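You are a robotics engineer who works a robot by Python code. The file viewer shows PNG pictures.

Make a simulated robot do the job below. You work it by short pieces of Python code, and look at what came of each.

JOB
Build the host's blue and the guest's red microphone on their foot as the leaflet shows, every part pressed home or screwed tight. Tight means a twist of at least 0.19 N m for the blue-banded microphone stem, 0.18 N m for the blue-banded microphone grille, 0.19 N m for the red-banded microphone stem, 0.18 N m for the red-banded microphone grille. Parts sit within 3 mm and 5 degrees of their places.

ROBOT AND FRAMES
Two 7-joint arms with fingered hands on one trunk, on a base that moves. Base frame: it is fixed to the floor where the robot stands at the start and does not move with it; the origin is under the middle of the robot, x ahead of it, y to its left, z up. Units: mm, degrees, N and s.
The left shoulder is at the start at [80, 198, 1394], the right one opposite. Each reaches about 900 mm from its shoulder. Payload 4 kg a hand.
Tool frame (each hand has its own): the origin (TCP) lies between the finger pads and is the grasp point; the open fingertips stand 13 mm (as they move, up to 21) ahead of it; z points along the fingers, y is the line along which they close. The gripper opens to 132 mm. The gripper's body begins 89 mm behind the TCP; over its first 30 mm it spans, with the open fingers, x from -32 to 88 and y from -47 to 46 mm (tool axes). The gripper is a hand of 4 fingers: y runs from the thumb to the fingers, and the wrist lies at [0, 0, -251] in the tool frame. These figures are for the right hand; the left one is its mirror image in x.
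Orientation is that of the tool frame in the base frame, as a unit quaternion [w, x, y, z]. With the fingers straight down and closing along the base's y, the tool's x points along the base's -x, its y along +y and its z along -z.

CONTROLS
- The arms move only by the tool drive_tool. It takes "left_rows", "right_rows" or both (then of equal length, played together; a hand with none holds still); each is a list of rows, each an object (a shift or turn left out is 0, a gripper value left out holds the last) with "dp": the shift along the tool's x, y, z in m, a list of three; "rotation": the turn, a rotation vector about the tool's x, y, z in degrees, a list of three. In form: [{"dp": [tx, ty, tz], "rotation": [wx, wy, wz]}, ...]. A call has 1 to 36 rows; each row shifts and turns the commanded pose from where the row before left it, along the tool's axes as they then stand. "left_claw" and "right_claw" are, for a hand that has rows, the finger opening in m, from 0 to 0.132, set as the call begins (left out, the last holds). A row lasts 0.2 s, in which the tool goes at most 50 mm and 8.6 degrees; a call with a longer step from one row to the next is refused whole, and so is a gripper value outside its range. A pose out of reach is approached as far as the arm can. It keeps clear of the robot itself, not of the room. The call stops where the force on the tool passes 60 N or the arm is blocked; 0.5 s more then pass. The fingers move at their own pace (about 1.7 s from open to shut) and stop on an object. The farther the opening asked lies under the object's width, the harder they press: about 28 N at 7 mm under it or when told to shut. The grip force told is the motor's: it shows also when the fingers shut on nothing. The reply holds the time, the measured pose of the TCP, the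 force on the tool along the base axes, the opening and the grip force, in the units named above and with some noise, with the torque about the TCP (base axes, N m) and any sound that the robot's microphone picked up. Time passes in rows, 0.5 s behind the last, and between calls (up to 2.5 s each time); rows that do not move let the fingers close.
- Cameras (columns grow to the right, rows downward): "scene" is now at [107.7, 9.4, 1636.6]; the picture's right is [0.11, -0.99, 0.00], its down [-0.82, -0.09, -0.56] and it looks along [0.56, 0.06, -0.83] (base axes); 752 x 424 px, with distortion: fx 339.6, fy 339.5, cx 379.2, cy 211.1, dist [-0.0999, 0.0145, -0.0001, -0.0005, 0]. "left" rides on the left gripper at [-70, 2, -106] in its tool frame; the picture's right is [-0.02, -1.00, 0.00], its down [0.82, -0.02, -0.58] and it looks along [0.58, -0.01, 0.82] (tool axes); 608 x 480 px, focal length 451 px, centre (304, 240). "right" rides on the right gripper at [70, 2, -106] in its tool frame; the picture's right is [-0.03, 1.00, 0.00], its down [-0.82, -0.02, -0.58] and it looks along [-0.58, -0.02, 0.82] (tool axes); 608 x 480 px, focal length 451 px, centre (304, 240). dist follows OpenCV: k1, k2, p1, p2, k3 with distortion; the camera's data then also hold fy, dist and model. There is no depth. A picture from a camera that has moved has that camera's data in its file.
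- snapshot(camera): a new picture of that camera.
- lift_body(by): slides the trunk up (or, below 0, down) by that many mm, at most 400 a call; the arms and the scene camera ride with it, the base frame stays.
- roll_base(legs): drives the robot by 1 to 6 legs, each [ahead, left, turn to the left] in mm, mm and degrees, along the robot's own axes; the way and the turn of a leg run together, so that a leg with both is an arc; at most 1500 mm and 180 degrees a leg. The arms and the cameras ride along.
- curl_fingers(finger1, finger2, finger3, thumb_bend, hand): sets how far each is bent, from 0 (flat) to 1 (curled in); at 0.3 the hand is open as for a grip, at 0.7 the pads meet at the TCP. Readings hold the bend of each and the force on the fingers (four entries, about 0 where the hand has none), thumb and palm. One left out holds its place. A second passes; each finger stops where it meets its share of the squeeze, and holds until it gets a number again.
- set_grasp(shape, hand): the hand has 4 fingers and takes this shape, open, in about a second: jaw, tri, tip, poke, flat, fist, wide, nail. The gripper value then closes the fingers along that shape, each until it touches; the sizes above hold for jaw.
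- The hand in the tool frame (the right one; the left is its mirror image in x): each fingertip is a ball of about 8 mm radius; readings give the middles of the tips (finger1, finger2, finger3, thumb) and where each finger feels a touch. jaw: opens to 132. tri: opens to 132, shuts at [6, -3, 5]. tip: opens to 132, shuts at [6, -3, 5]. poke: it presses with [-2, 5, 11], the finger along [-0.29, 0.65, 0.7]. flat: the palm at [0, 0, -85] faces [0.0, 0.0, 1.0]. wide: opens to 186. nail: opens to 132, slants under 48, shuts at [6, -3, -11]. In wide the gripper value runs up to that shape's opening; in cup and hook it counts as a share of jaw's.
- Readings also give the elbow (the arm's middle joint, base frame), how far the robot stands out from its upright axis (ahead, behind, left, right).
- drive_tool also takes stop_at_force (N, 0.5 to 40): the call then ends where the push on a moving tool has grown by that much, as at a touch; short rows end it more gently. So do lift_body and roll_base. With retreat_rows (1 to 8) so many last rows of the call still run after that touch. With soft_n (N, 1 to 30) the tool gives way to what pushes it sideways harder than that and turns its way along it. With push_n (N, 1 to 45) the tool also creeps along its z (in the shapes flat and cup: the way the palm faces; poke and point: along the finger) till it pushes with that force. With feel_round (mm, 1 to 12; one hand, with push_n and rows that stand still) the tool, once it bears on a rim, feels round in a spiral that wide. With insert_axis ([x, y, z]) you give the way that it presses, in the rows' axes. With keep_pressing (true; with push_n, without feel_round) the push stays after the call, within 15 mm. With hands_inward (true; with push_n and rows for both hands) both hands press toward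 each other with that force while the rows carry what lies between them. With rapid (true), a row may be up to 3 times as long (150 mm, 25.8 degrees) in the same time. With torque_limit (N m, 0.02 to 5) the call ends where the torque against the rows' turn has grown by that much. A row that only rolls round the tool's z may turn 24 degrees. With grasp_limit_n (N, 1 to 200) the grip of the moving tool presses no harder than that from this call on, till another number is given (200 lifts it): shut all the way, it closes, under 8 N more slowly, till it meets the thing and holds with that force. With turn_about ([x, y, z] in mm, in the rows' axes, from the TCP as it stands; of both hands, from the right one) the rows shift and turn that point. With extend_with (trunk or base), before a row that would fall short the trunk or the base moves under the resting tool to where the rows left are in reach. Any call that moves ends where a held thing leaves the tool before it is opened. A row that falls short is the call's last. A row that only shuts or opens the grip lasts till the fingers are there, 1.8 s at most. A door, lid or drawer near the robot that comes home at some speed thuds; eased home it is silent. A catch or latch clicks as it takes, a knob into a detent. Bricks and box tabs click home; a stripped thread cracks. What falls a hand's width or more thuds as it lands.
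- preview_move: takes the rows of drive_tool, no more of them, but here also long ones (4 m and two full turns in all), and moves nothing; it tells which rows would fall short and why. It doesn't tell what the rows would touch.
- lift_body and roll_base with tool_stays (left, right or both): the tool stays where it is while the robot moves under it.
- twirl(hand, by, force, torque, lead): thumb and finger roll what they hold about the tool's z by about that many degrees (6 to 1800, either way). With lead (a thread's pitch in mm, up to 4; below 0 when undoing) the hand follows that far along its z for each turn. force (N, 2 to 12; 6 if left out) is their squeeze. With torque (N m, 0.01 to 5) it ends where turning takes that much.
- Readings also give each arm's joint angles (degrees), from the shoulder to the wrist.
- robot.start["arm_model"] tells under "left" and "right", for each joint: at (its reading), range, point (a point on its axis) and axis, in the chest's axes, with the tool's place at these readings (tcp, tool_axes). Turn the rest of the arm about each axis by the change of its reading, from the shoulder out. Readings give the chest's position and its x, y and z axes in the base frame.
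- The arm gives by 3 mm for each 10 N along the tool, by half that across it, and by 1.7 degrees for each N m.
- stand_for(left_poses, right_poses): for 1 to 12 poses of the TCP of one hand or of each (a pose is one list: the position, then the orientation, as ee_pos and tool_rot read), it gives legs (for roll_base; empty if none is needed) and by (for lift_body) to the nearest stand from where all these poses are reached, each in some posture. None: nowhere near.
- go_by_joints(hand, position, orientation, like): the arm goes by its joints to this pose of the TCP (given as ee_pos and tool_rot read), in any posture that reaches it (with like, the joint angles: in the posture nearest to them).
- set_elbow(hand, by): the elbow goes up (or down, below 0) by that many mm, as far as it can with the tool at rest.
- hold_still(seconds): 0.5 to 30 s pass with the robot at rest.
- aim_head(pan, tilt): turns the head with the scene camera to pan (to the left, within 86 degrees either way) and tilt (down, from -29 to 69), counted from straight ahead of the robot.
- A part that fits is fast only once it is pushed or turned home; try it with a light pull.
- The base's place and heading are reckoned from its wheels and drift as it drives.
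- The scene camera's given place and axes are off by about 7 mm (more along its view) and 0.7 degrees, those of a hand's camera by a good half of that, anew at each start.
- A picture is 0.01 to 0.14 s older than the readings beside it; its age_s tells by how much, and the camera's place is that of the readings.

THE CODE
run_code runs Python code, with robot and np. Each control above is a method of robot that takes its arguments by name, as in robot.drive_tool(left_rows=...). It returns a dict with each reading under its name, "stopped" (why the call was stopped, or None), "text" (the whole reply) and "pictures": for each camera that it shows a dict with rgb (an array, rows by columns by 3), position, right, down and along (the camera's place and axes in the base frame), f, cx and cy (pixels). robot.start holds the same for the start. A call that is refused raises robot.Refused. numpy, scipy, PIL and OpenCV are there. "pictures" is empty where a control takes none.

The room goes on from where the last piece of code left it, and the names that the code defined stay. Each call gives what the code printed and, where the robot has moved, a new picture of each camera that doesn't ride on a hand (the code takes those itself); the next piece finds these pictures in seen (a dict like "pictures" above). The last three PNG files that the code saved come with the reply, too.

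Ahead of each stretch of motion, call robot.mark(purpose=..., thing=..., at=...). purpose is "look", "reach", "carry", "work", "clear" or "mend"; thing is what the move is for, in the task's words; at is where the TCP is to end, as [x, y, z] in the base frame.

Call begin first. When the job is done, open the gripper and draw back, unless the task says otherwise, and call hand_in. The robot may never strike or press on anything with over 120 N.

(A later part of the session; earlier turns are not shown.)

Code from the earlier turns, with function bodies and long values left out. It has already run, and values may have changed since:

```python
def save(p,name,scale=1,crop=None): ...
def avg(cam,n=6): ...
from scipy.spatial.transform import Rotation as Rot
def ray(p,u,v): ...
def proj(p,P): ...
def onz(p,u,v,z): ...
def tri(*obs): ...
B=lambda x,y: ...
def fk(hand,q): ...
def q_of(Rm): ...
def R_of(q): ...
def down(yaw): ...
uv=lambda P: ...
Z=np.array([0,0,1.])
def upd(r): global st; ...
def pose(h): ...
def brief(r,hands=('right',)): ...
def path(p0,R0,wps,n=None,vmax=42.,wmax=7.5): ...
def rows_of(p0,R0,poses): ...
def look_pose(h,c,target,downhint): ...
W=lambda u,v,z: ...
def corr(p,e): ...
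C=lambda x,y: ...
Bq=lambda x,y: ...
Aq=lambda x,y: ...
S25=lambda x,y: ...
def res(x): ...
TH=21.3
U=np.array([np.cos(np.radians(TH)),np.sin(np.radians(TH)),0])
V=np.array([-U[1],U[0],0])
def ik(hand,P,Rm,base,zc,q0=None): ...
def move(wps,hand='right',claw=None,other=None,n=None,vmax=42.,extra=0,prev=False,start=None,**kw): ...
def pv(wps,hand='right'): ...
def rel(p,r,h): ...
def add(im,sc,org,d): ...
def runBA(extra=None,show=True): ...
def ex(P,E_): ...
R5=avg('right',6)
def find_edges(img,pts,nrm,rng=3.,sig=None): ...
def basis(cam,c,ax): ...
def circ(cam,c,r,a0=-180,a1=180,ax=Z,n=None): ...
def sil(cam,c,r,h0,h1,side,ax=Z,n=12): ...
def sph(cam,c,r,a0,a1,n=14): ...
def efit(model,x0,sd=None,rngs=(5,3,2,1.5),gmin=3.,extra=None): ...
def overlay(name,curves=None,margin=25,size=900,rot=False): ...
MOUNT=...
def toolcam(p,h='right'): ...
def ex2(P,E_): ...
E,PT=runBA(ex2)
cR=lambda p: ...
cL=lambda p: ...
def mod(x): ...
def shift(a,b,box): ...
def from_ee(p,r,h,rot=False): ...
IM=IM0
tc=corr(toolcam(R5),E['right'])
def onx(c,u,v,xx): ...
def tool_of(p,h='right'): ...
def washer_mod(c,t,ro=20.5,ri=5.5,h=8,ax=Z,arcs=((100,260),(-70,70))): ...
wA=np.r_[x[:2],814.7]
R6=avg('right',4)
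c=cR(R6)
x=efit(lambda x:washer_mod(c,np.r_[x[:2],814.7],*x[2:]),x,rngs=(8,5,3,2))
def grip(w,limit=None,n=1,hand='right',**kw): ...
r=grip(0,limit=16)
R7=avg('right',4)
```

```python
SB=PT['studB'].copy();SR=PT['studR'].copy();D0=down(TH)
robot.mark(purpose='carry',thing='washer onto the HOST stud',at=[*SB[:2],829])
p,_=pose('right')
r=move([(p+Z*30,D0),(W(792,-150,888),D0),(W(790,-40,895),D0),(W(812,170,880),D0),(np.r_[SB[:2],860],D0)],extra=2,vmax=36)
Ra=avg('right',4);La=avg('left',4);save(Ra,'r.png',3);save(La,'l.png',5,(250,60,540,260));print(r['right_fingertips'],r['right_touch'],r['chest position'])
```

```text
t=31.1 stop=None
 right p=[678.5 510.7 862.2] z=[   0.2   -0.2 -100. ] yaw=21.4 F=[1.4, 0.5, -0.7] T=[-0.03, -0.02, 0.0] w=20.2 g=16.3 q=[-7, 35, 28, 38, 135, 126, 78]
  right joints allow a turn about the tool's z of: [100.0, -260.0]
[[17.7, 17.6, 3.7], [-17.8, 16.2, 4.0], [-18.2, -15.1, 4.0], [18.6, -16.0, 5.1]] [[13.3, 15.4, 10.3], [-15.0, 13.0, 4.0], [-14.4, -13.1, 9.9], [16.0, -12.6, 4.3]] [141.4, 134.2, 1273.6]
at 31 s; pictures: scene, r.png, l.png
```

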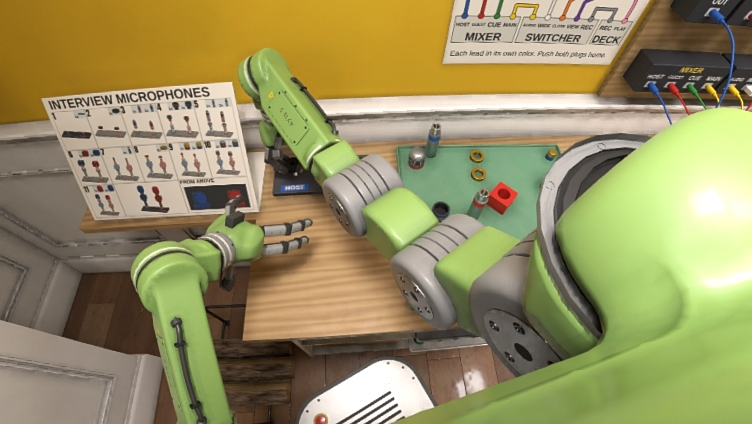

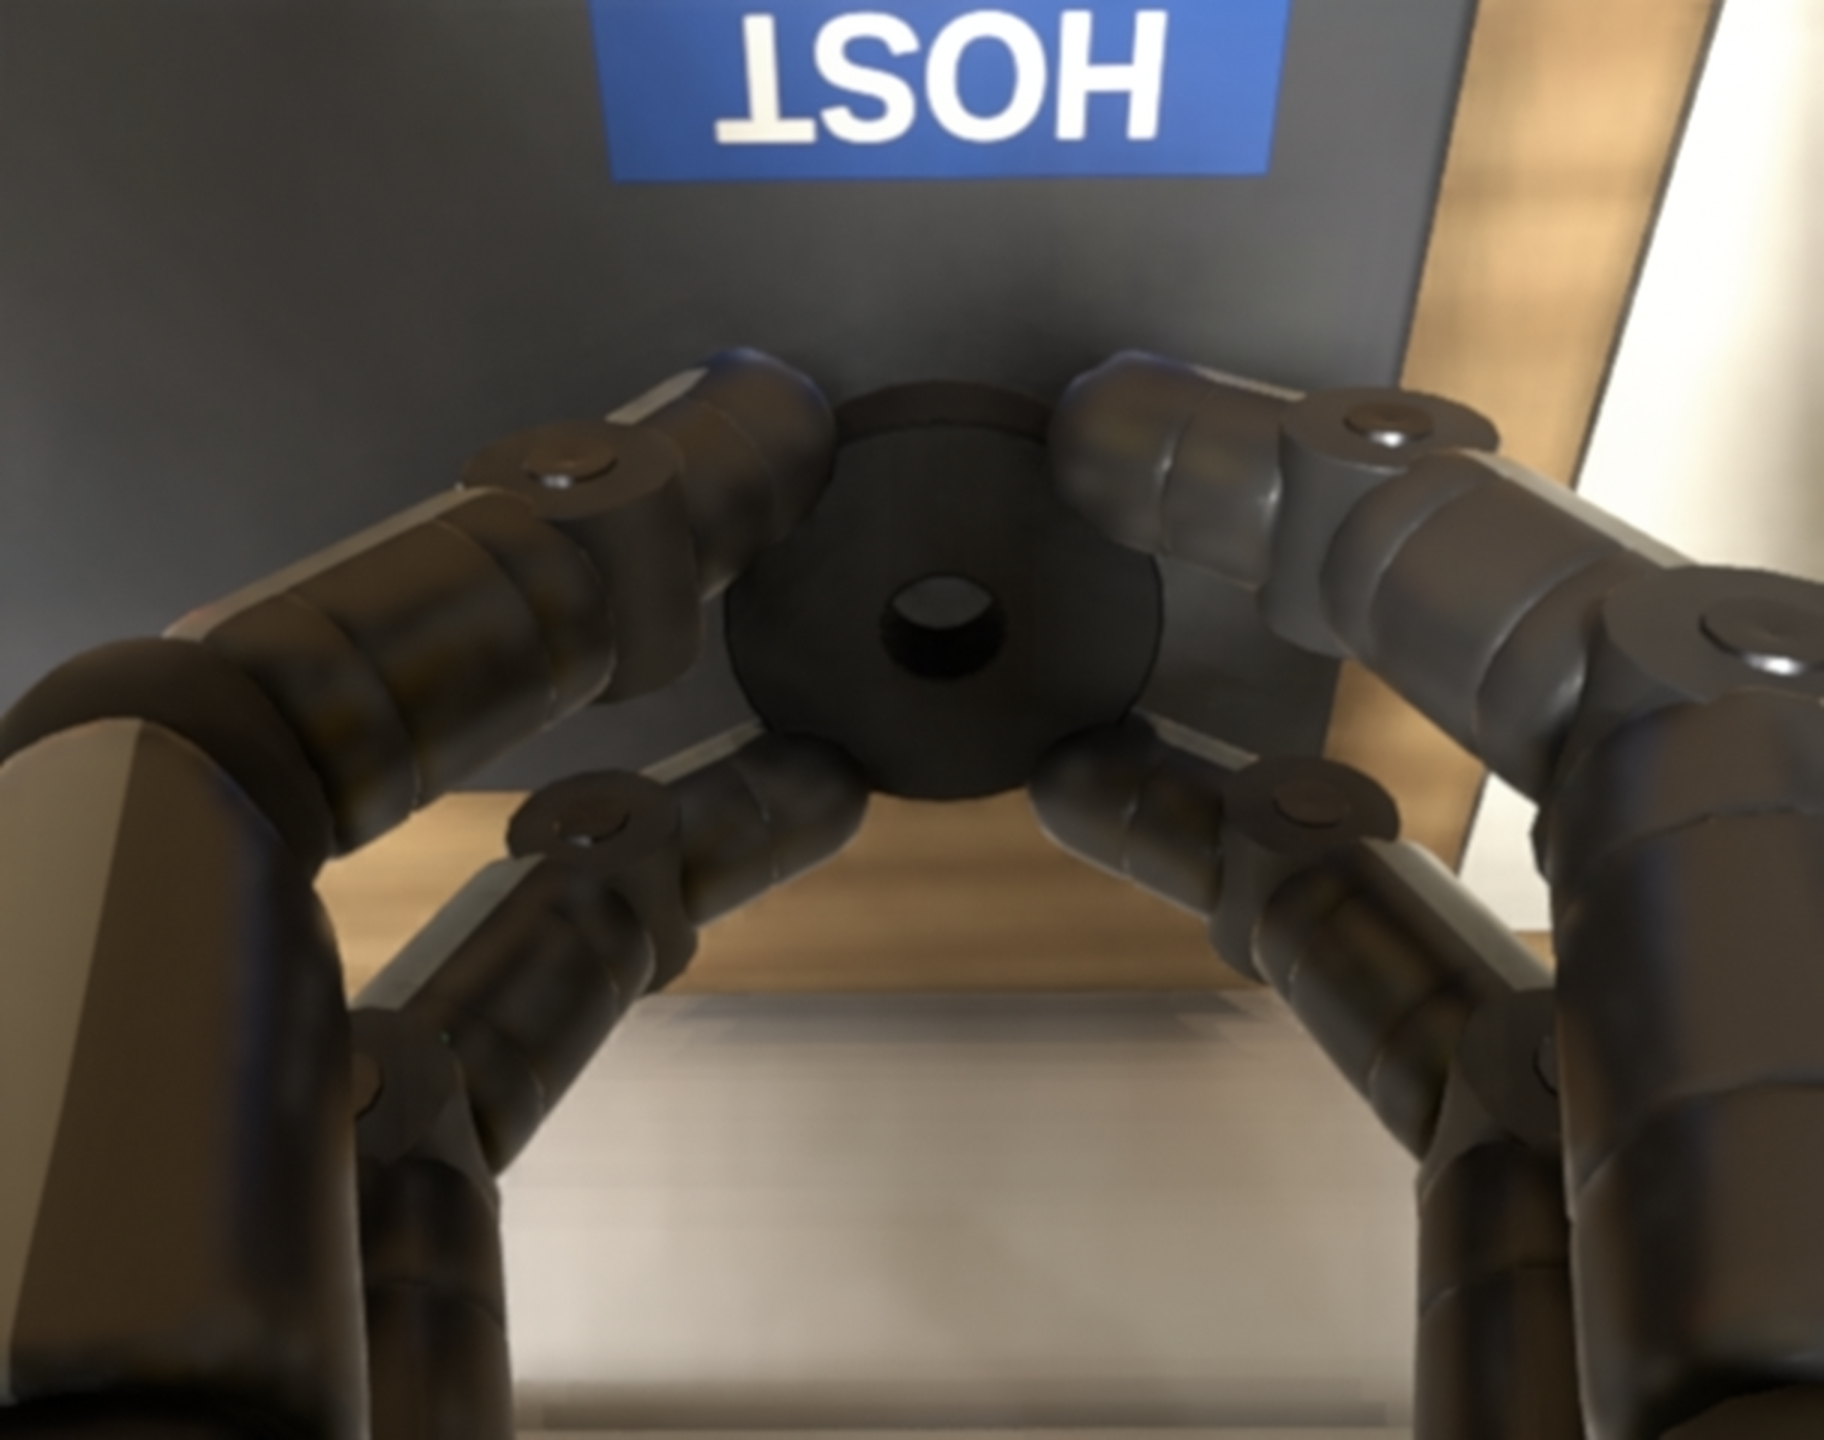

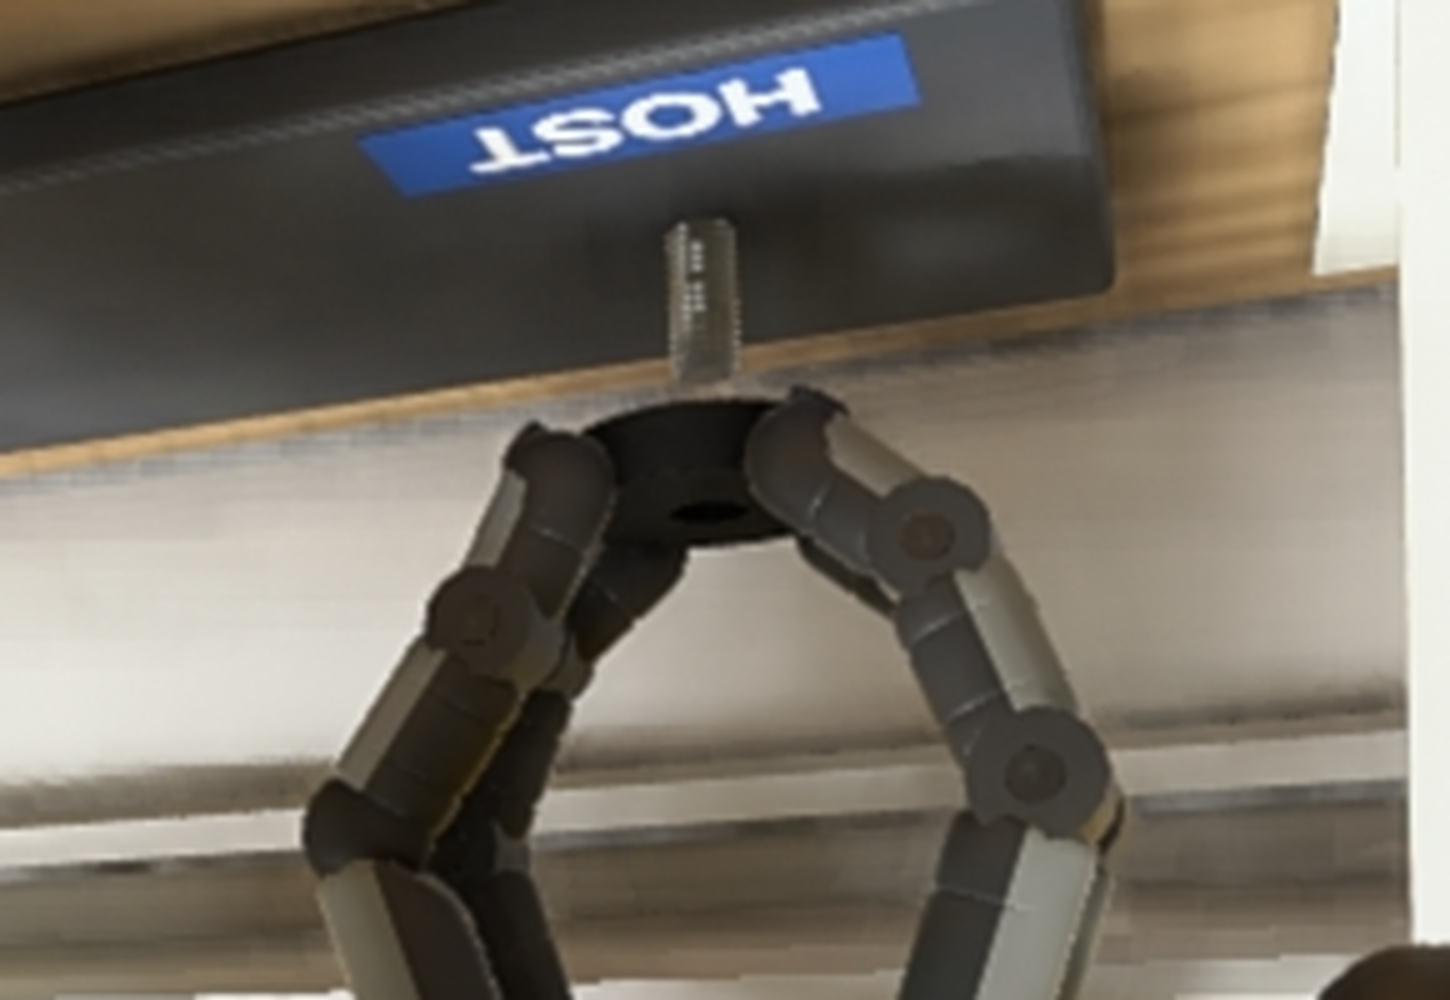

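```python
c=cR(Ra);tp,tR=tool_of(Ra);print('tool',tp)
zf=814.8
a,b=onz(c,614/3,183/3,zf),onz(c,1269/3,174/3,zf);print(uv(a),uv(b),np.linalg.norm(a-b))
def hm(x):
    t=x[:3]
    return [(c,circ(c,t,20.9,165,195,n=6)),(c,circ(c,t,20.9,80,115,n=7)),(c,circ(c,t,20.9,-115,-80,n=7)),(c,circ(c,t-Z*9.6,20.9,-25,25,n=8)),(c,circ(c,t,5.6,-60,60,n=8)),(c,circ(c,t,5.6,110,250,n=10)),(c,circ(c,t-Z*9.6,5.6,140,220,n=8))]
x=efit(hm,tp+[0,0,-4],rngs=(6,4,3,2),gmin=1);print(x,uv(x),tR.T@(x-tp),efit.q);overlay('a.png',size=700)
mid=(a+b)/2;print('stud by label',uv(mid)+[29.4,-0.4,0],'BA',uv(SB))
cl=cL(La);print('L: hole',uv(onz(cl,250+710/5,60+511/5,x[2])),proj(cl,x)*5-[1250,300],'stud',proj(cl,SB)*5-[1250,300],proj(cl,SB-Z*22)*5-[1250,300])
```

```text
tool [677.39 510.71 861.75]
[785.91 196.02 814.8 ] [786.75 265.9  814.8 ] 69.88457240932908
[677.75 511.44 856.31] [817.24 230.31 856.31] [-0.62  0.56  5.44] n=54/54 med=0.15 in=0.87
stud by label [815.73 230.56 814.8 ] BA [817.35 228.57 836.53]
L: hole [819.4  228.39 856.31] [719.74 505.75] stud [703.78 374.52] [699.14 228.61]
at 31 s; pictures: a.png
```

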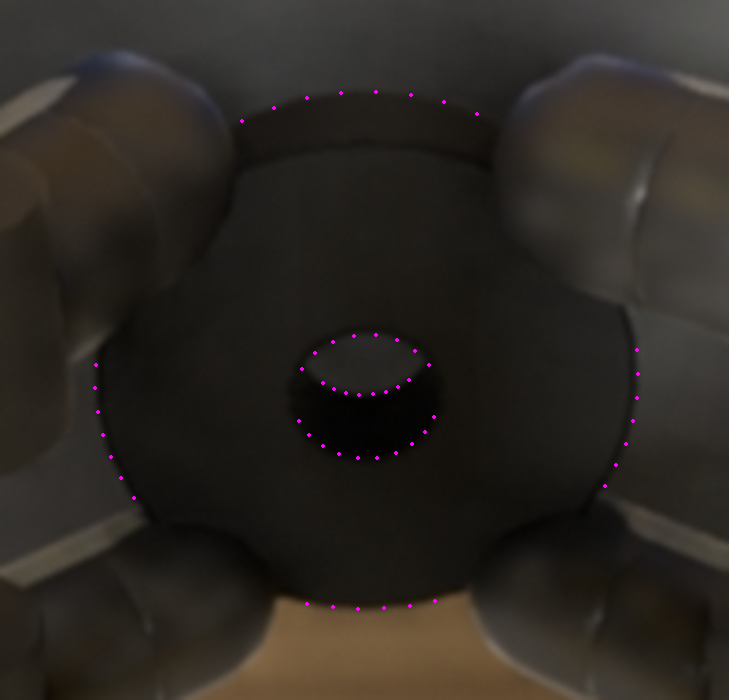

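```python
def rel_move(ds,hand='right',**kw):
    """ds: list of base-frame shifts, one per row"""
    _,Rm=pose(hand);rows=[{'dp':(Rm.T@np.array(d,float)/1000).tolist()} for d in ds]
    if 'claw' in kw: kw[hand+'_claw']=kw.pop('claw')/1000
    r=upd(robot.drive_tool(**{hand+'_rows':rows},**kw));brief(r,(hand,));return r
d=-1.2*U+0.1*V
r=rel_move([d-Z*4]+[-Z*4]*7+[-Z*2],stop_at_force=4)
La=avg('left',4);save(La,'l.png',5,(250,40,540,240));Ra=avg('right',3);save(Ra,'r.png',2)
```

```text
t=33.9 stop=stopped in row 9 (right hand): the force on the tool changed by as much as was asked; the commanded pose now lies on the row's line, as far along as the tool got
 right p=[677.8 510.6 830.7] z=[   0.    -0.2 -100. ] yaw=21.4 F=[-1.3, 0.5, -0.3] T=[-0.04, 0.03, 0.01] w=20.3 g=15.8 q=[-7, 36, 23, 38, 139, 120, 81]
  right joints allow a turn about the tool's z of: [90.0, -260.0] | stopped in row 9 (right hand): the force on the tool changed by as much as was asked; the commanded pose now lies on the row's line, as far along as the tool got
at 34 s; pictures: scene, l.png, r.png
```

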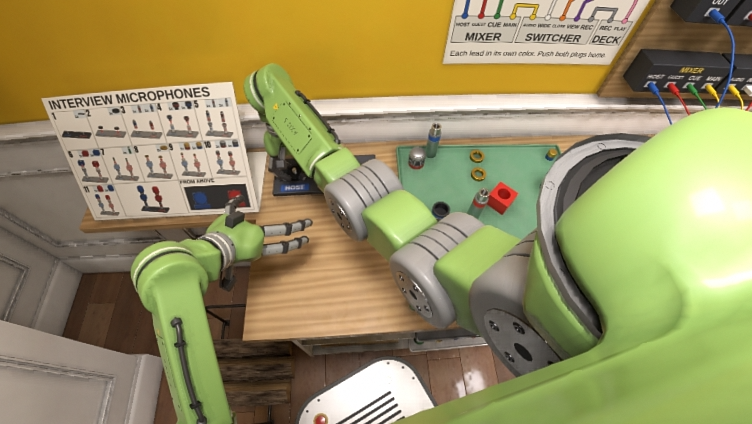

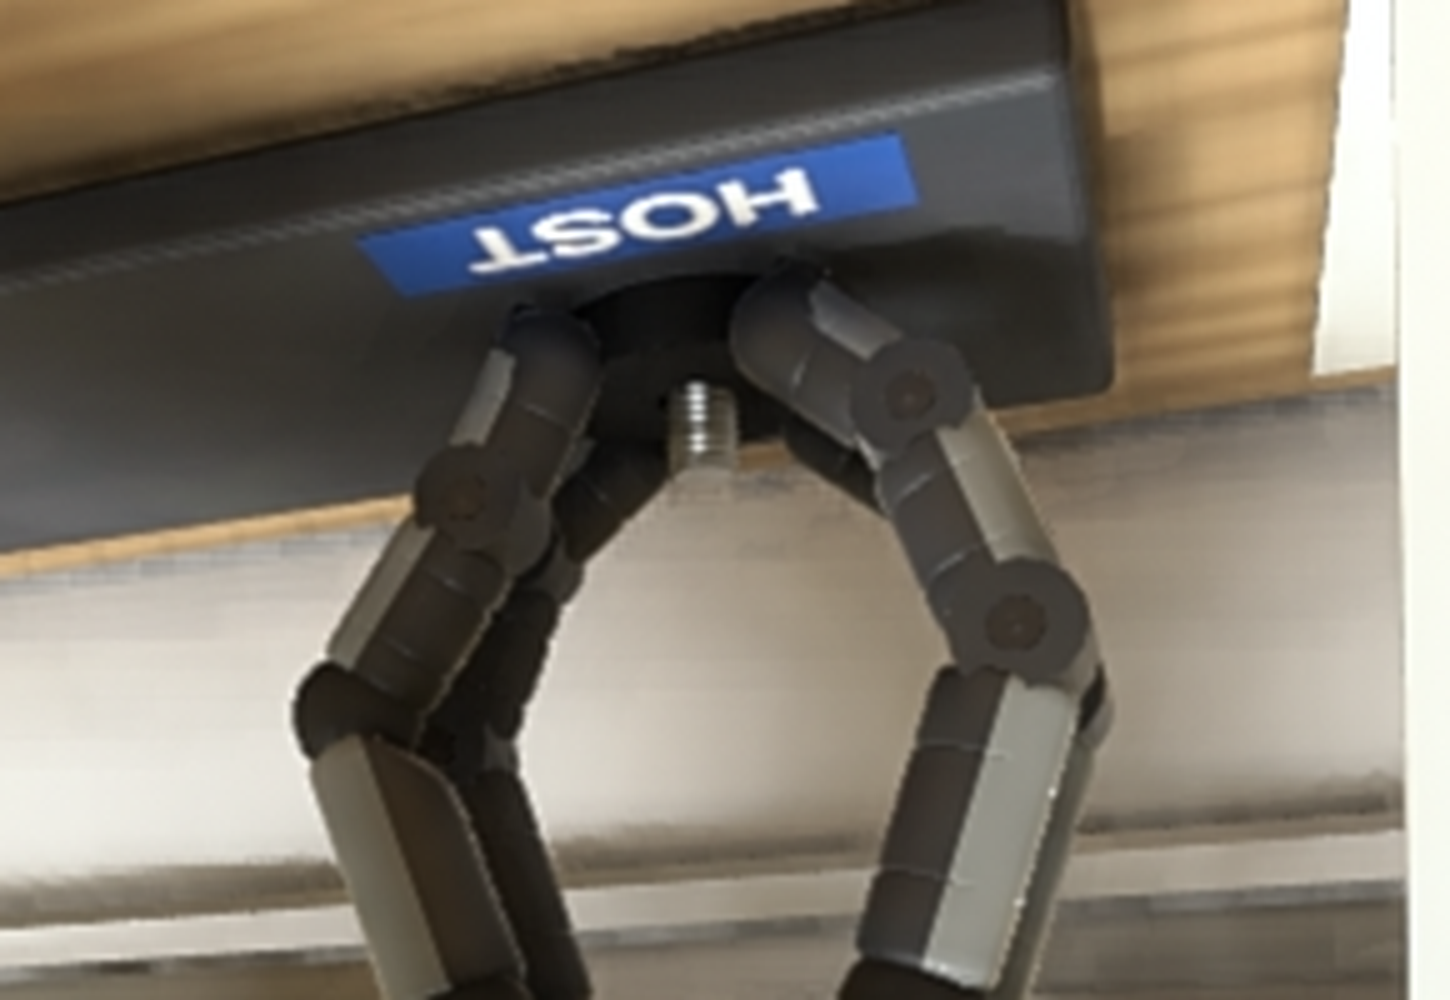

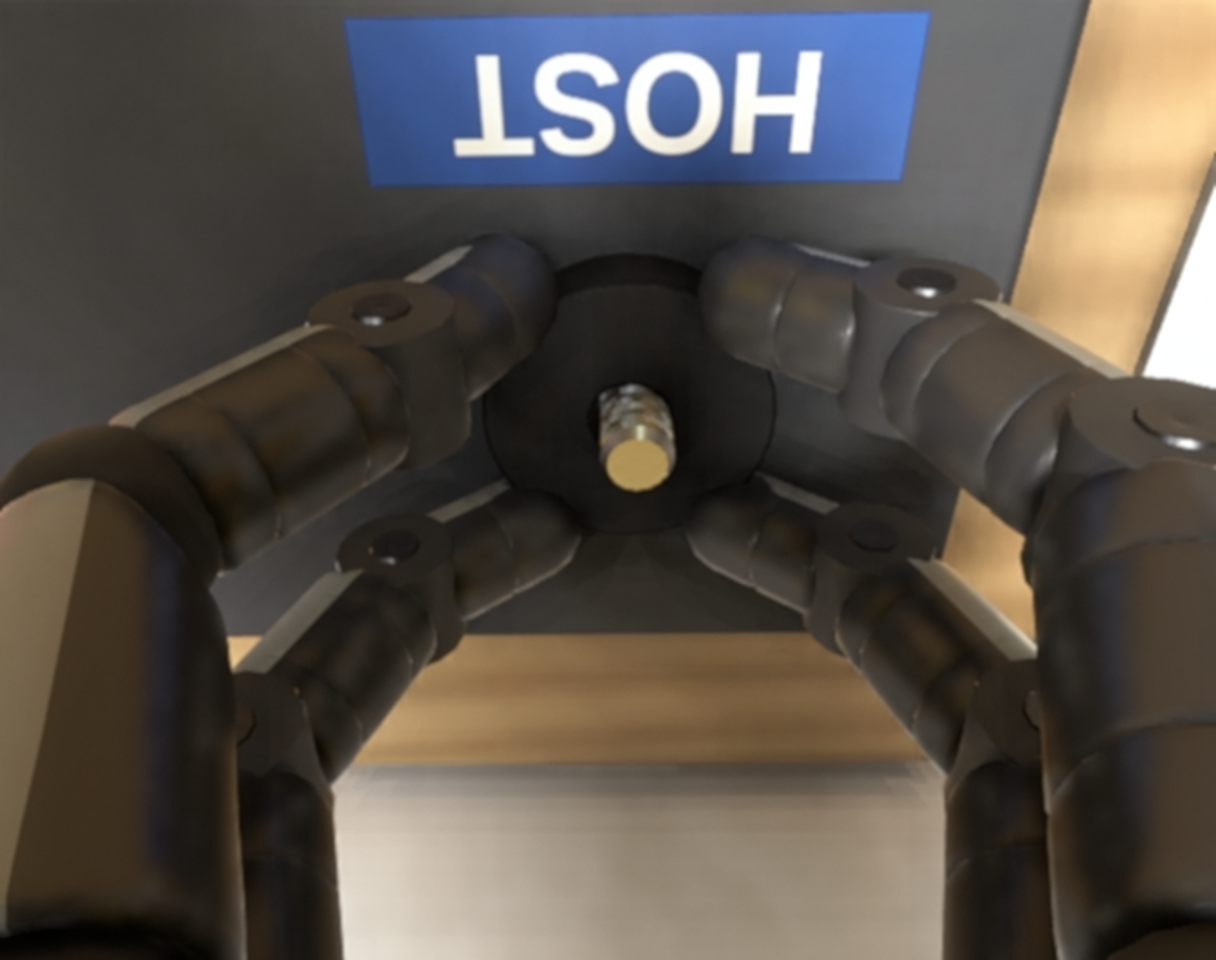

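```python
IM['Ra']=('right',Ra);add('Ra',2,(0,0),dict(studB=(638,465),hNR=(345,19),hNL=(930,13),hFL=(901,180),hFR=(371,186)))
p,_=pose('right')
wps=[(p+Z*45,D0),(W(800,120,905),D0),(W(760,-100,945),down(TH-15)),(W(660,-290,945),down(TH-38)),(W(506,-335,920),down(TH-52))]
move(wps,prev=True)
```

```text
every row is in reach
right fingertips at the last pose, as now bent (base frame): [[586.0, -104.0, 914.0], [616.0, -124.0, 914.0], [600.0, -151.0, 914.0], [568.0, -133.0, 913.0]]
at 34 s; pictures: scene
```

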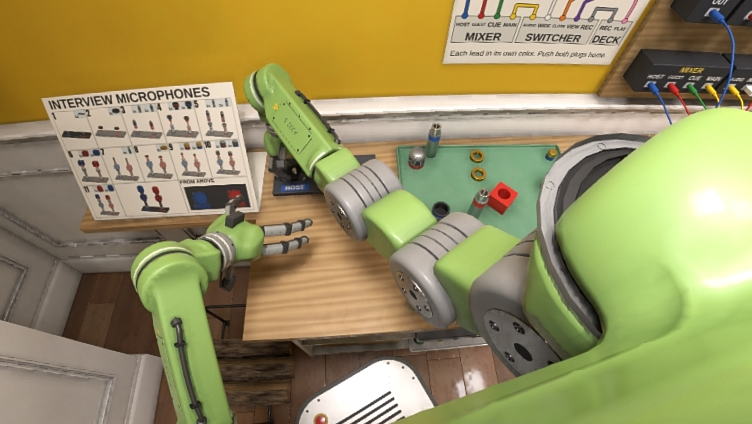

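```python
robot.mark(purpose='clear',thing='washer on the HOST stud')
r=grip(37)
robot.mark(purpose='reach',thing='second washer',at=W(506,-335,819).tolist())
r=move(wps,extra=2);print(r['right_elbow'])
Rb_=avg('right',4);La=avg('left',4);save(Rb_,'r.png',3);save(La,'l.png',5,(250,40,540,240))
```

```text
t=35.4 stop=None
 right p=[677.9 510.4 831. ] z=[   0.    0. -100.] yaw=21.4 F=[-0.3, 0.1, 1.4] T=[0.01, 0.06, 0.0] w=40.6 g=0.0 q=[-7, 36, 23, 38, 139, 120, 81]
  right joints allow a turn about the tool's z of: [90.0, -260.0]
  tips [[18.0, 27.2, 4.3], [-18.2, 30.8, 4.3], [-18.4, -27.5, 4.9], [19.4, -26.6, 5.3]] ff [1.3, 0.0, 0.5, 0.0, 0.0, 0.0] [('right_touch', [[18.1, 27.6, 14.8], None, [-19.9, -26.3, 14.1], None])]
t=40.6 stop=None
 right p=[ 592.2 -127.8  919.3] z=[  -0.2    0.1 -100. ] yaw=-30.7 F=[0.2, 0.0, 0.2] T=[-0.03, -0.02, -0.01] w=37.7 g=0.0 q=[82, -47, 92, 71, 112, 158, 17]
  right joints allow a turn about the tool's z of: [160.0, -190.0]
[355.8, 41.7, 1069.0]
at 41 s; pictures: scene, r.png, l.png
```

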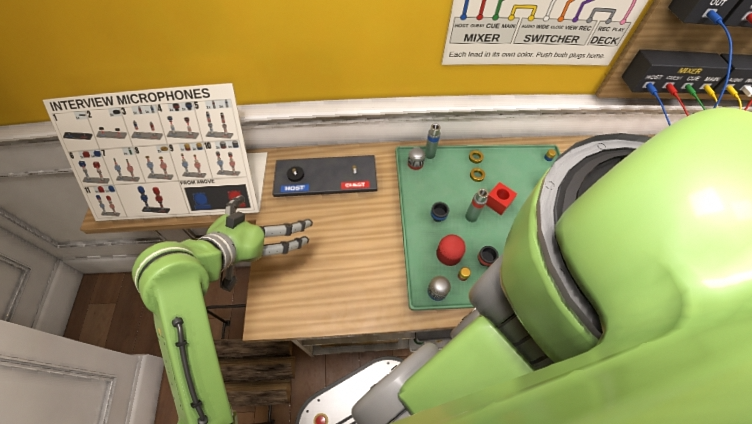

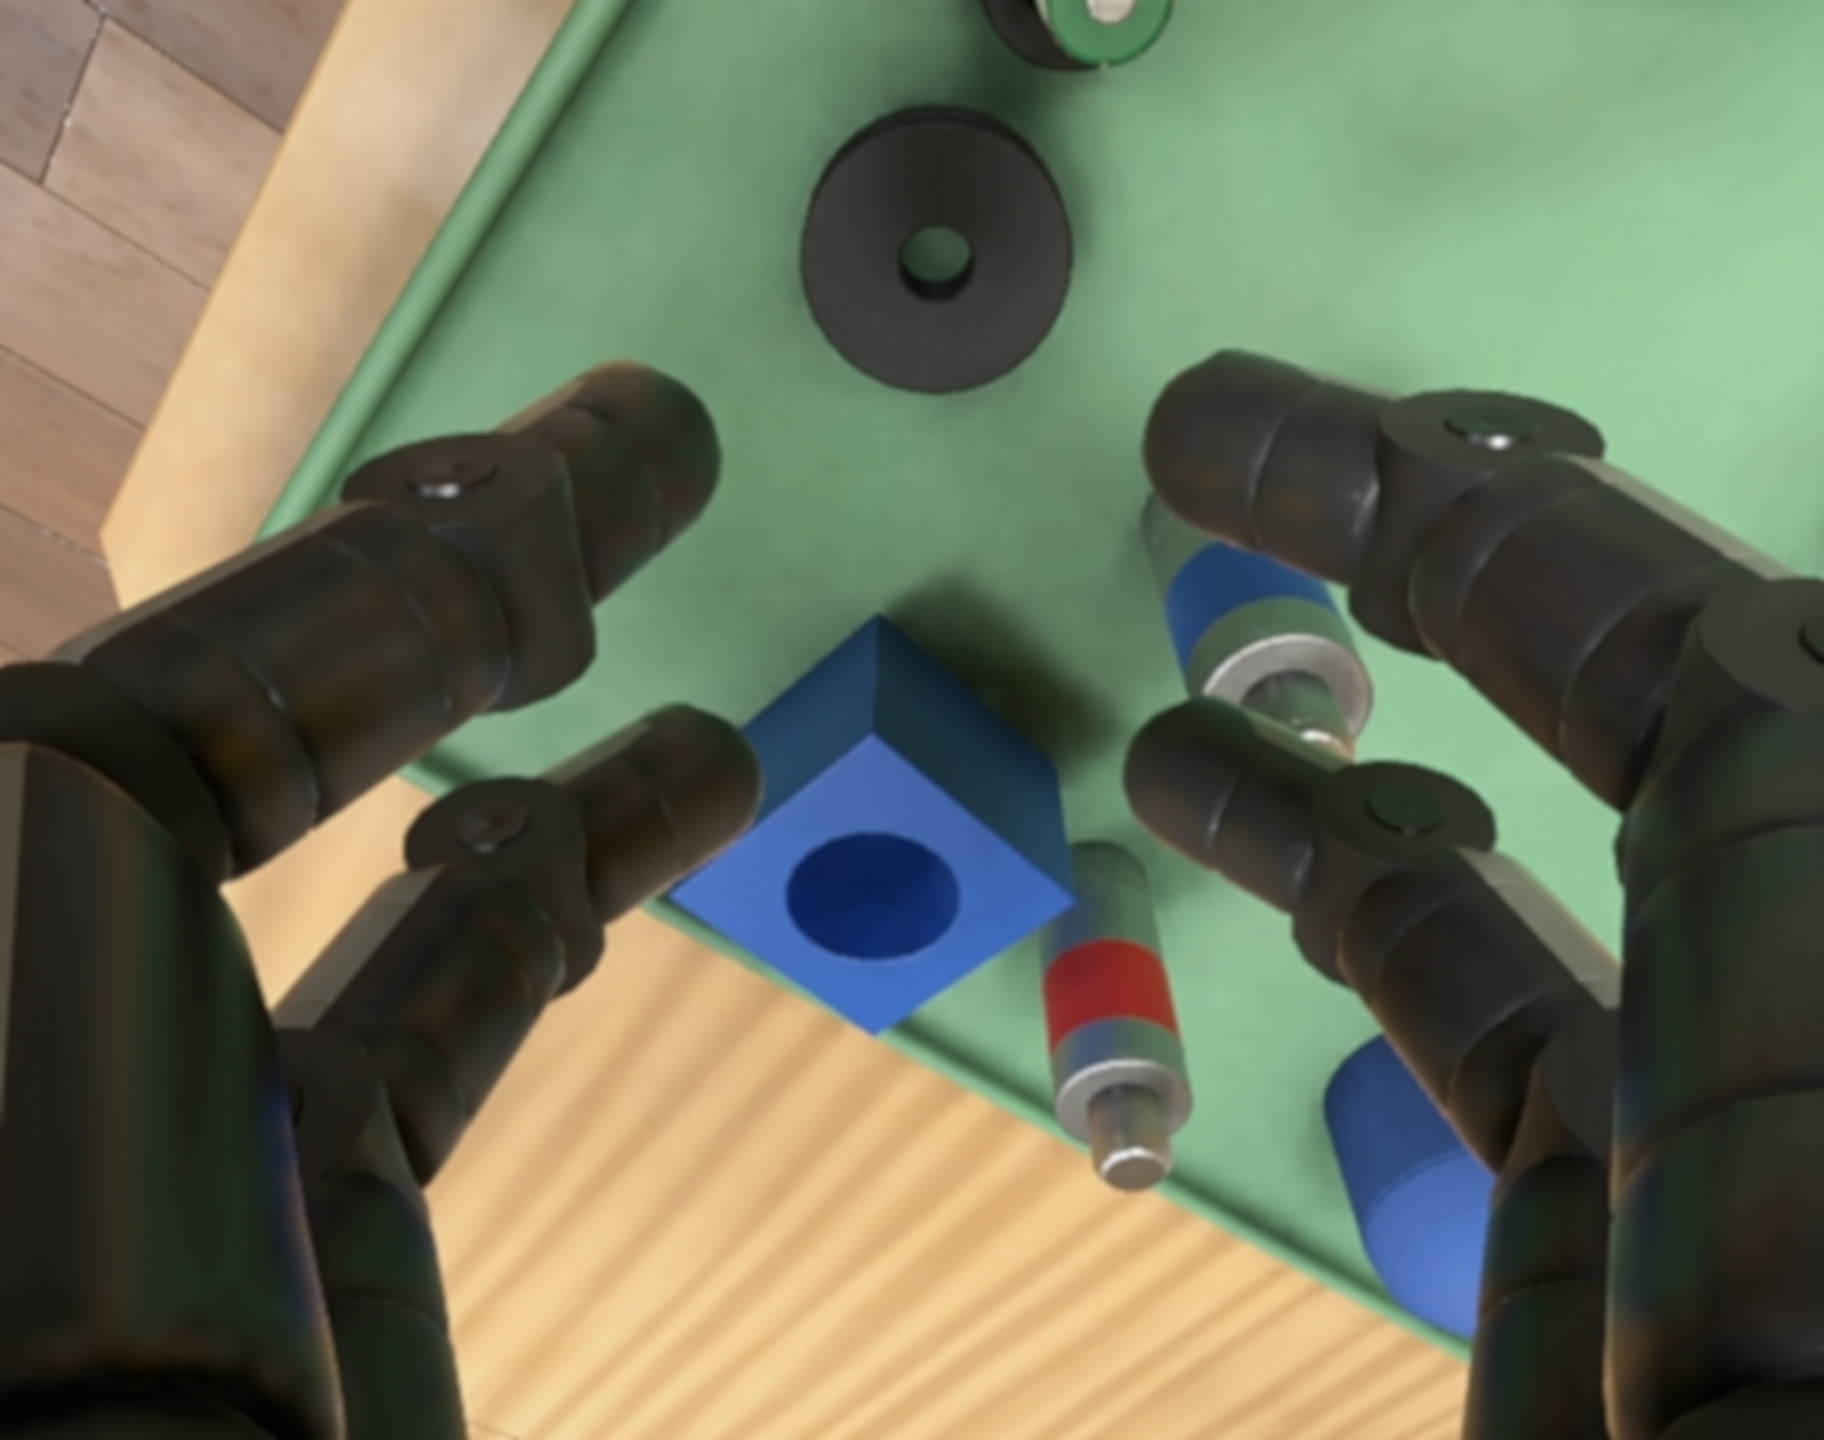

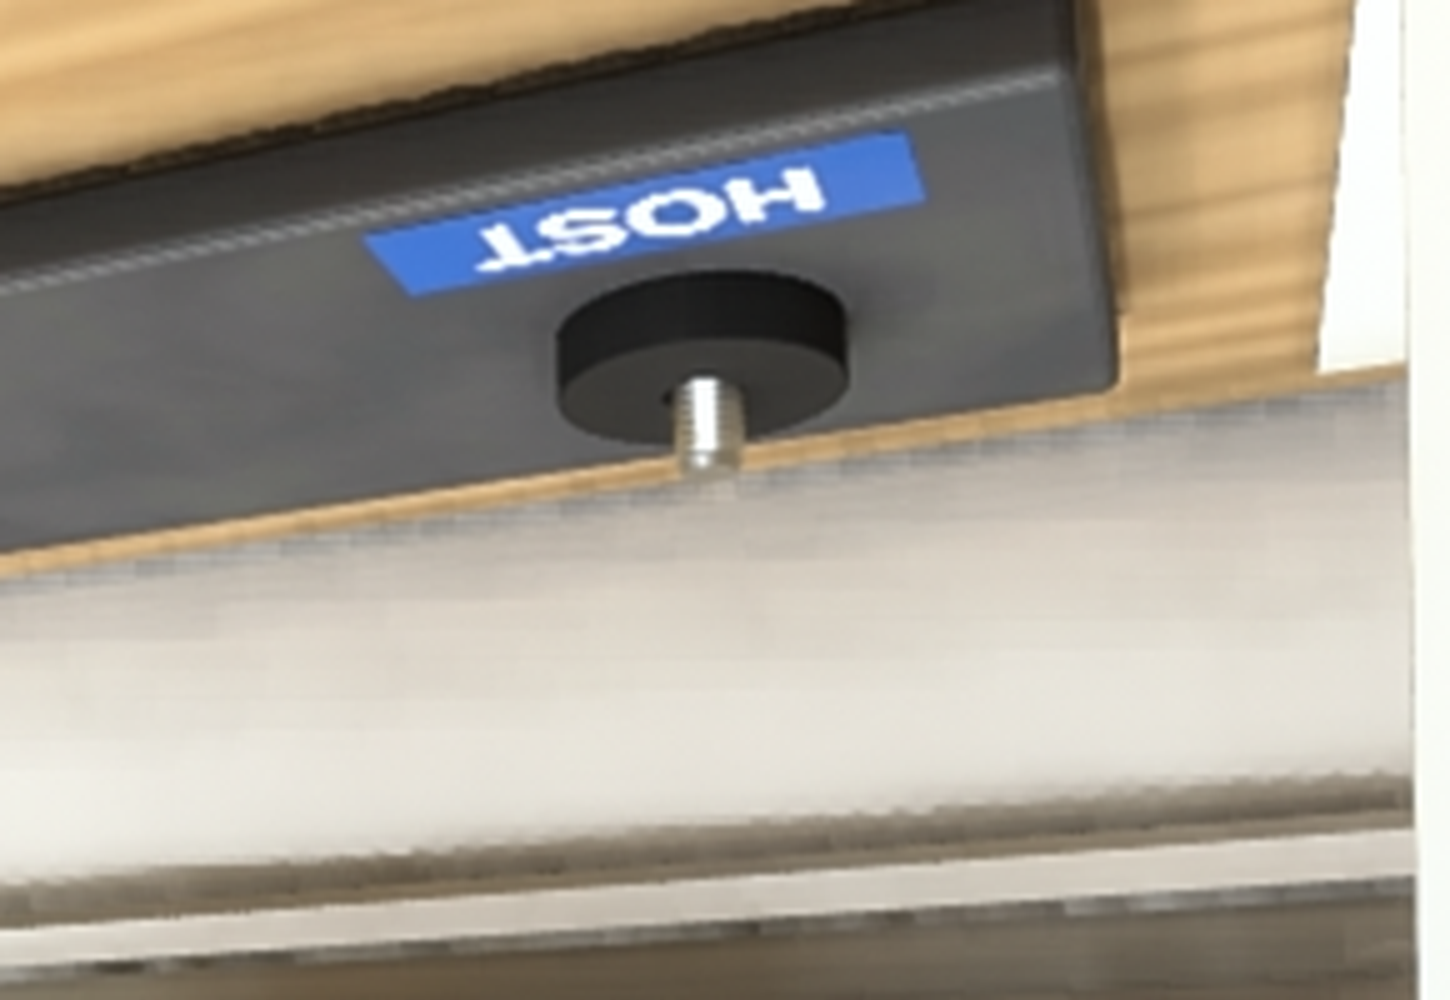

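```python
zm=805.3
c=cR(Rb_);tp,tR=tool_of(Rb_);print(rel(Rb_,r,'right'))
x=efit(lambda x:washer_mod(c,np.r_[x[:2],zm+9.6],*x[2:]),[*onz(c,936/3,262/3,zm+9.6)[:2],20.9,5.6,9.6]);print('washB',x,efit.q);wB=np.r_[x[:2],zm+9.6]
def T(P): return tR.T@(np.array(P)-wB)
bat=onz(c,1110/3,3/3,zm+52);print('bat',bat,T(bat))
# red stem: x,y,r,h shoulder,band lo,band hi,pin r, top h
def stem_mod(c,b,d,ax=Z,parts='all'):
    r_,hs,b0,b1,rp,ht=d
    return [(c,circ(c,b,r_,-25,60,ax=ax)),(c,circ(c,b+ax*b0,r_,-70,70,ax=ax)),(c,circ(c,b+ax*b1,r_,-70,70,ax=ax)),(c,sil(c,b,r_,b0,b1,1,ax)),(c,sil(c,b,r_,b0,b1,-1,ax)),(c,circ(c,b+ax*hs,r_,95,125,ax=ax)),(c,circ(c,b+ax*hs,r_,-125,-95,ax=ax)),(c,circ(c,b+ax*ht,rp-.5,110,250,ax=ax))]
b=onz(c,1097/3,842/3,zm);dd=(b-c['position'])*[1,1,0];b=b+dd/np.linalg.norm(dd)*11.5;print(b)
def hz(c,b,r_,u,v):
    o,d=ray(c,u,v);e1,_,D=basis(c,b,Z);q=b+e1*r_;t=((q-o)@e1)/(d@e1);return (o+t*d)[2]-b[2]
print([hz(c,b,r_,u/3,v/3) for r_,u,v in [(11.5,1104,939),(11.5,1114,1018),(11.5,1120,1060),(0,1133,1170)]])
```

```text
(array([  68.69,    2.03, -106.37]), array([-0.01,  0.13, -0.09]))
washB [ 590.76 -125.15   20.8     5.6     9.66] n=58/58 med=0.09 in=0.97
bat [565.45 -87.82 857.3 ] [ 40.81  19.23 -42.39]
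[ 725.32 -165.17  805.3 ]
[np.float64(28.476625865066808), np.float64(48.6353430010397), np.float64(58.38537817222743), np.float64(72.88305297559941)]
at 41 s; pictures: none, as the robot has not moved
```

```python
x=efit(lambda x:stem_mod(c,np.r_[x[:2],zm],x[2:]),[*b[:2],11.5,58,28,48,6.5,75],sd=[3,3,1,3,3,3,.5,3]);print(x,efit.q);stR=np.r_[x[:2],zm];STEM=x[2:].copy();cur=efit.last[0]
r_,hs,b0,b1,rp,ht=STEM
p_=onz(c,1275/3,634/3,zm+hs);dd=(p_-c['position'])*[1,1,0];p_=p_+dd/np.linalg.norm(dd)*r_
def m2(x):
    b=np.r_[x,zm];return [(c,circ(c,b+Z*b1,r_,-70,70)),(c,sil(c,b,r_,b0+8,b1,1)),(c,sil(c,b,r_,b0+8,b1,-1))]
x=efit(m2,p_[:2]);stB=np.r_[x,zm];print(stB,uv(stB),T(stB),efit.q,uv(stR))
overlay('a.png',cur+efit.last[0])
cb=[onz(c,u/3,v/3,zm+40) for u,v in [(873,734),(1076,901),(875,1036),(669,896)]];print([np.linalg.norm(cb[i]-cb[i-1]) for i in range(4)],uv(np.mean(cb,0)),hz(c,onz(c,879/3,614/3,zm),0,873/3,734/3))
```

```text
[ 724.21 -167.91   12.33   59.87   29.68   49.14    5.58   73.68] n=100/106 med=0.10 in=0.97
[ 657.71 -106.62  805.3 ] [ 574.05 -338.25  805.3 ] [-48.24  50.02   9.5 ] n=26/44 med=0.62 in=0.46 [ 613.74 -419.51  805.3 ]
[np.float64(51.6344393454709), np.float64(51.31502230027032), np.float64(51.146928074941336), np.float64(51.57610335971249)] [ 557.86 -420.17  845.3 ] 38.22511351690014
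at 41 s; pictures: a.png
```

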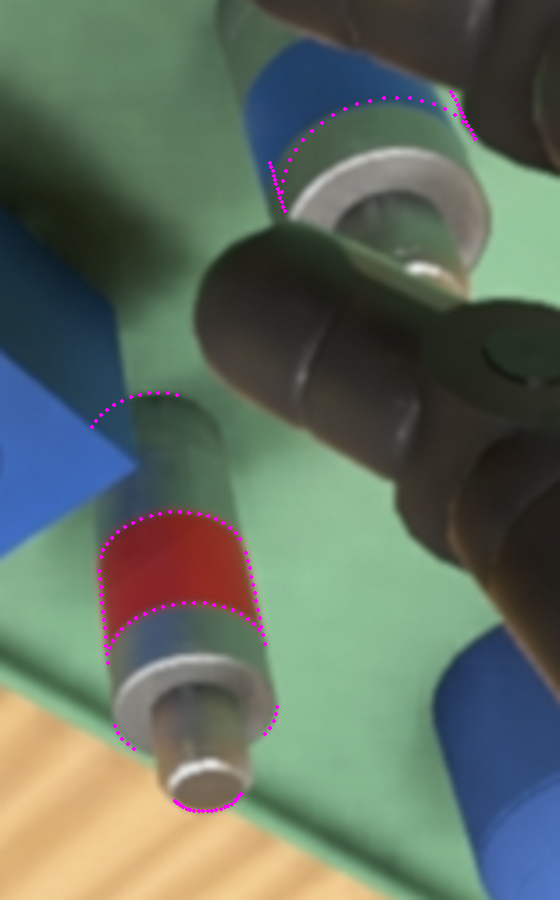

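```python
Dw=down(TH-50.5)
def goal(Pvis,pic):
    """TCP reading to aim for, so that the TCP comes to the seen point"""
    return np.array(Pvis)+(pose('right')[0]-tool_of(pic)[0])
g=goal(np.r_[wB[:2],819],Rb_)
r=move([(g+Z*50,Dw),(g+Z*16,Dw)],vmax=30)
Rc_=avg('right',3);c=cR(Rc_)
x=efit(lambda x:washer_mod(c,np.r_[x[:2],zm+9.6],20.9,5.6,9.6),wB[:2],rngs=(8,5,3,2));print(x,efit.q,tool_of(Rc_)[0]);save(Rc_,'r.png',2)
```

```text
t=41.9 stop=None
 right p=[ 589.4 -125.7  834.3] z=[   0.2    0.1 -100. ] yaw=-29.2 F=[-0.7, -0.3, 0.3] T=[-0.04, -0.01, 0.0] w=37.7 g=0.0 q=[82, -39, 69, 80, 124, 143, 27]
  right joints allow a turn about the tool's z of: [160.0, -210.0]
[ 590.46 -124.68] n=58/58 med=0.42 in=0.62 [ 590.94 -126.02  833.71]
at 42 s; pictures: scene, r.png
```

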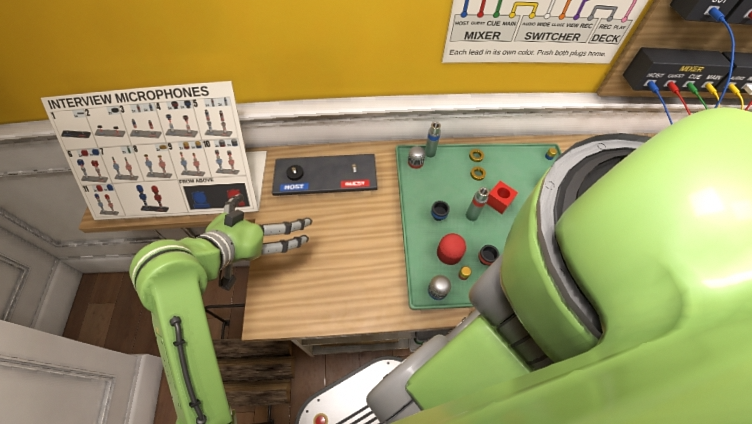

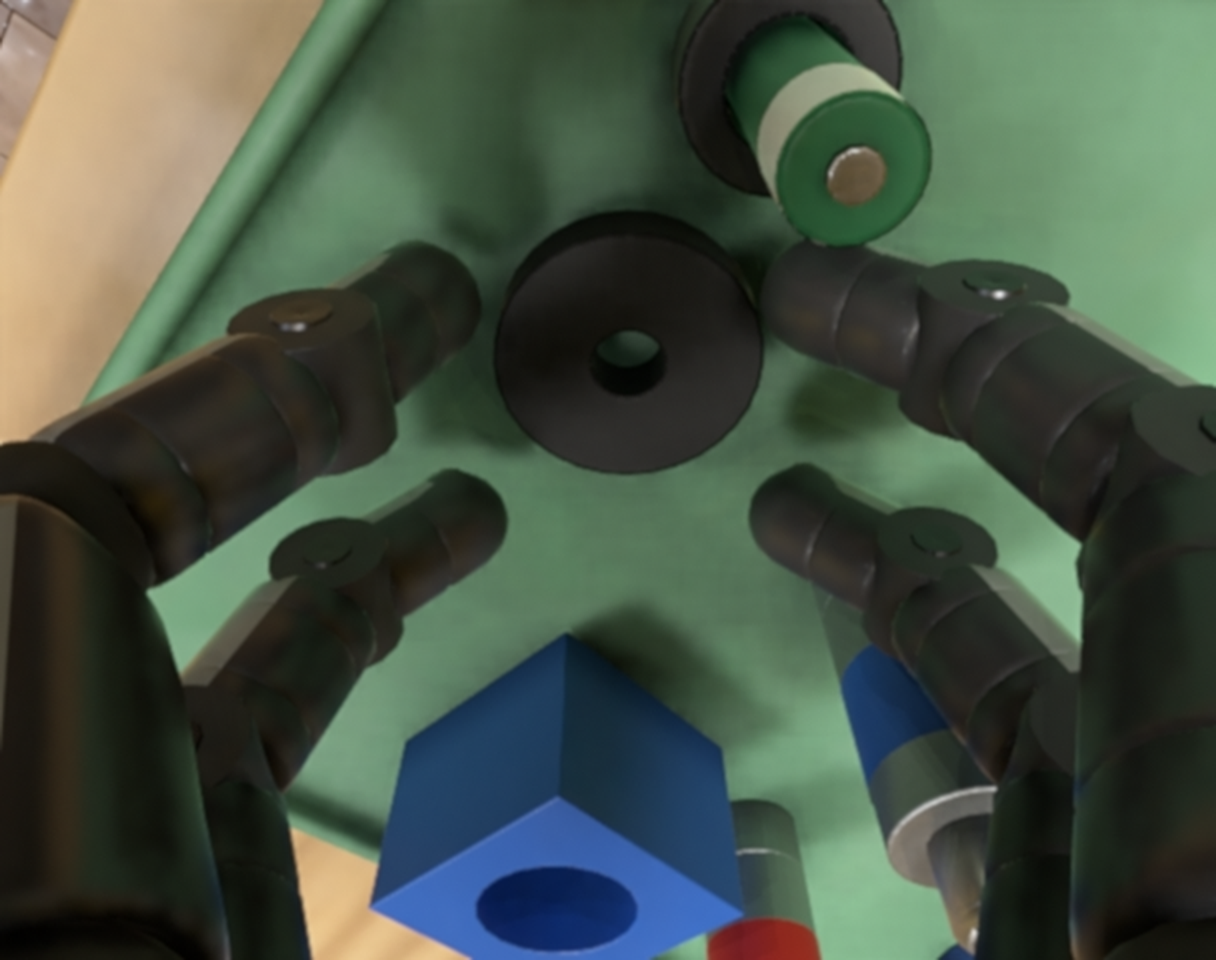

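```python
tp,tR=tool_of(Rc_);d=np.r_[x-tp[:2],0]-0.7*tR[:,0]
r=rel_move([d-Z*5,-Z*5,-Z*4,-Z*2],stop_at_force=3)
r=grip(0,limit=10)
Rd=avg('right',3);save(Rd,'r.png',2)
```

```text
t=43.5 stop=stopped in row 4 (right hand): the force on the tool changed by as much as was asked; the commanded pose now lies on the row's line, as far along as the tool got
 right p=[ 588.4 -124.8  820.2] z=[   0.2    0.1 -100. ] yaw=-29.2 F=[-0.4, -0.4, -0.2] T=[-0.03, 0.02, -0.02] w=38.2 g=0.1 q=[82, -38, 66, 81, 126, 140, 30]
  right joints allow a turn about the tool's z of: [160.0, -210.0] | stopped in row 4 (right hand): the force on the tool changed by as much as was asked; the commanded pose now lies on the row's line, as far along as the tool got
t=44.5 stop=None
 right p=[ 589.4 -125.6  821.5] z=[   0.4    0.1 -100. ] yaw=-29.2 F=[0.5, -0.7, 0.7] T=[0.05, 0.0, -0.04] w=22.1 g=7.4 q=[82, -38, 66, 81, 126, 140, 30]
  right joints allow a turn about the tool's z of: [160.0, -210.0]
  tips [[18.7, 20.9, 4.4], [-17.6, 18.2, 4.9], [-18.9, -16.9, 5.1], [19.1, -18.7, 5.4]] ff [3.5, 2.6, 3.9, 0.1, 2.7, 0.0] [('right_touch', [[13.8, 15.9, 4.8], [-14.1, 15.3, 5.4], [-14.3, -12.5, 5.7], [14.4, -14.3, 4.5]])]
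at 45 s; pictures: scene, r.png
```

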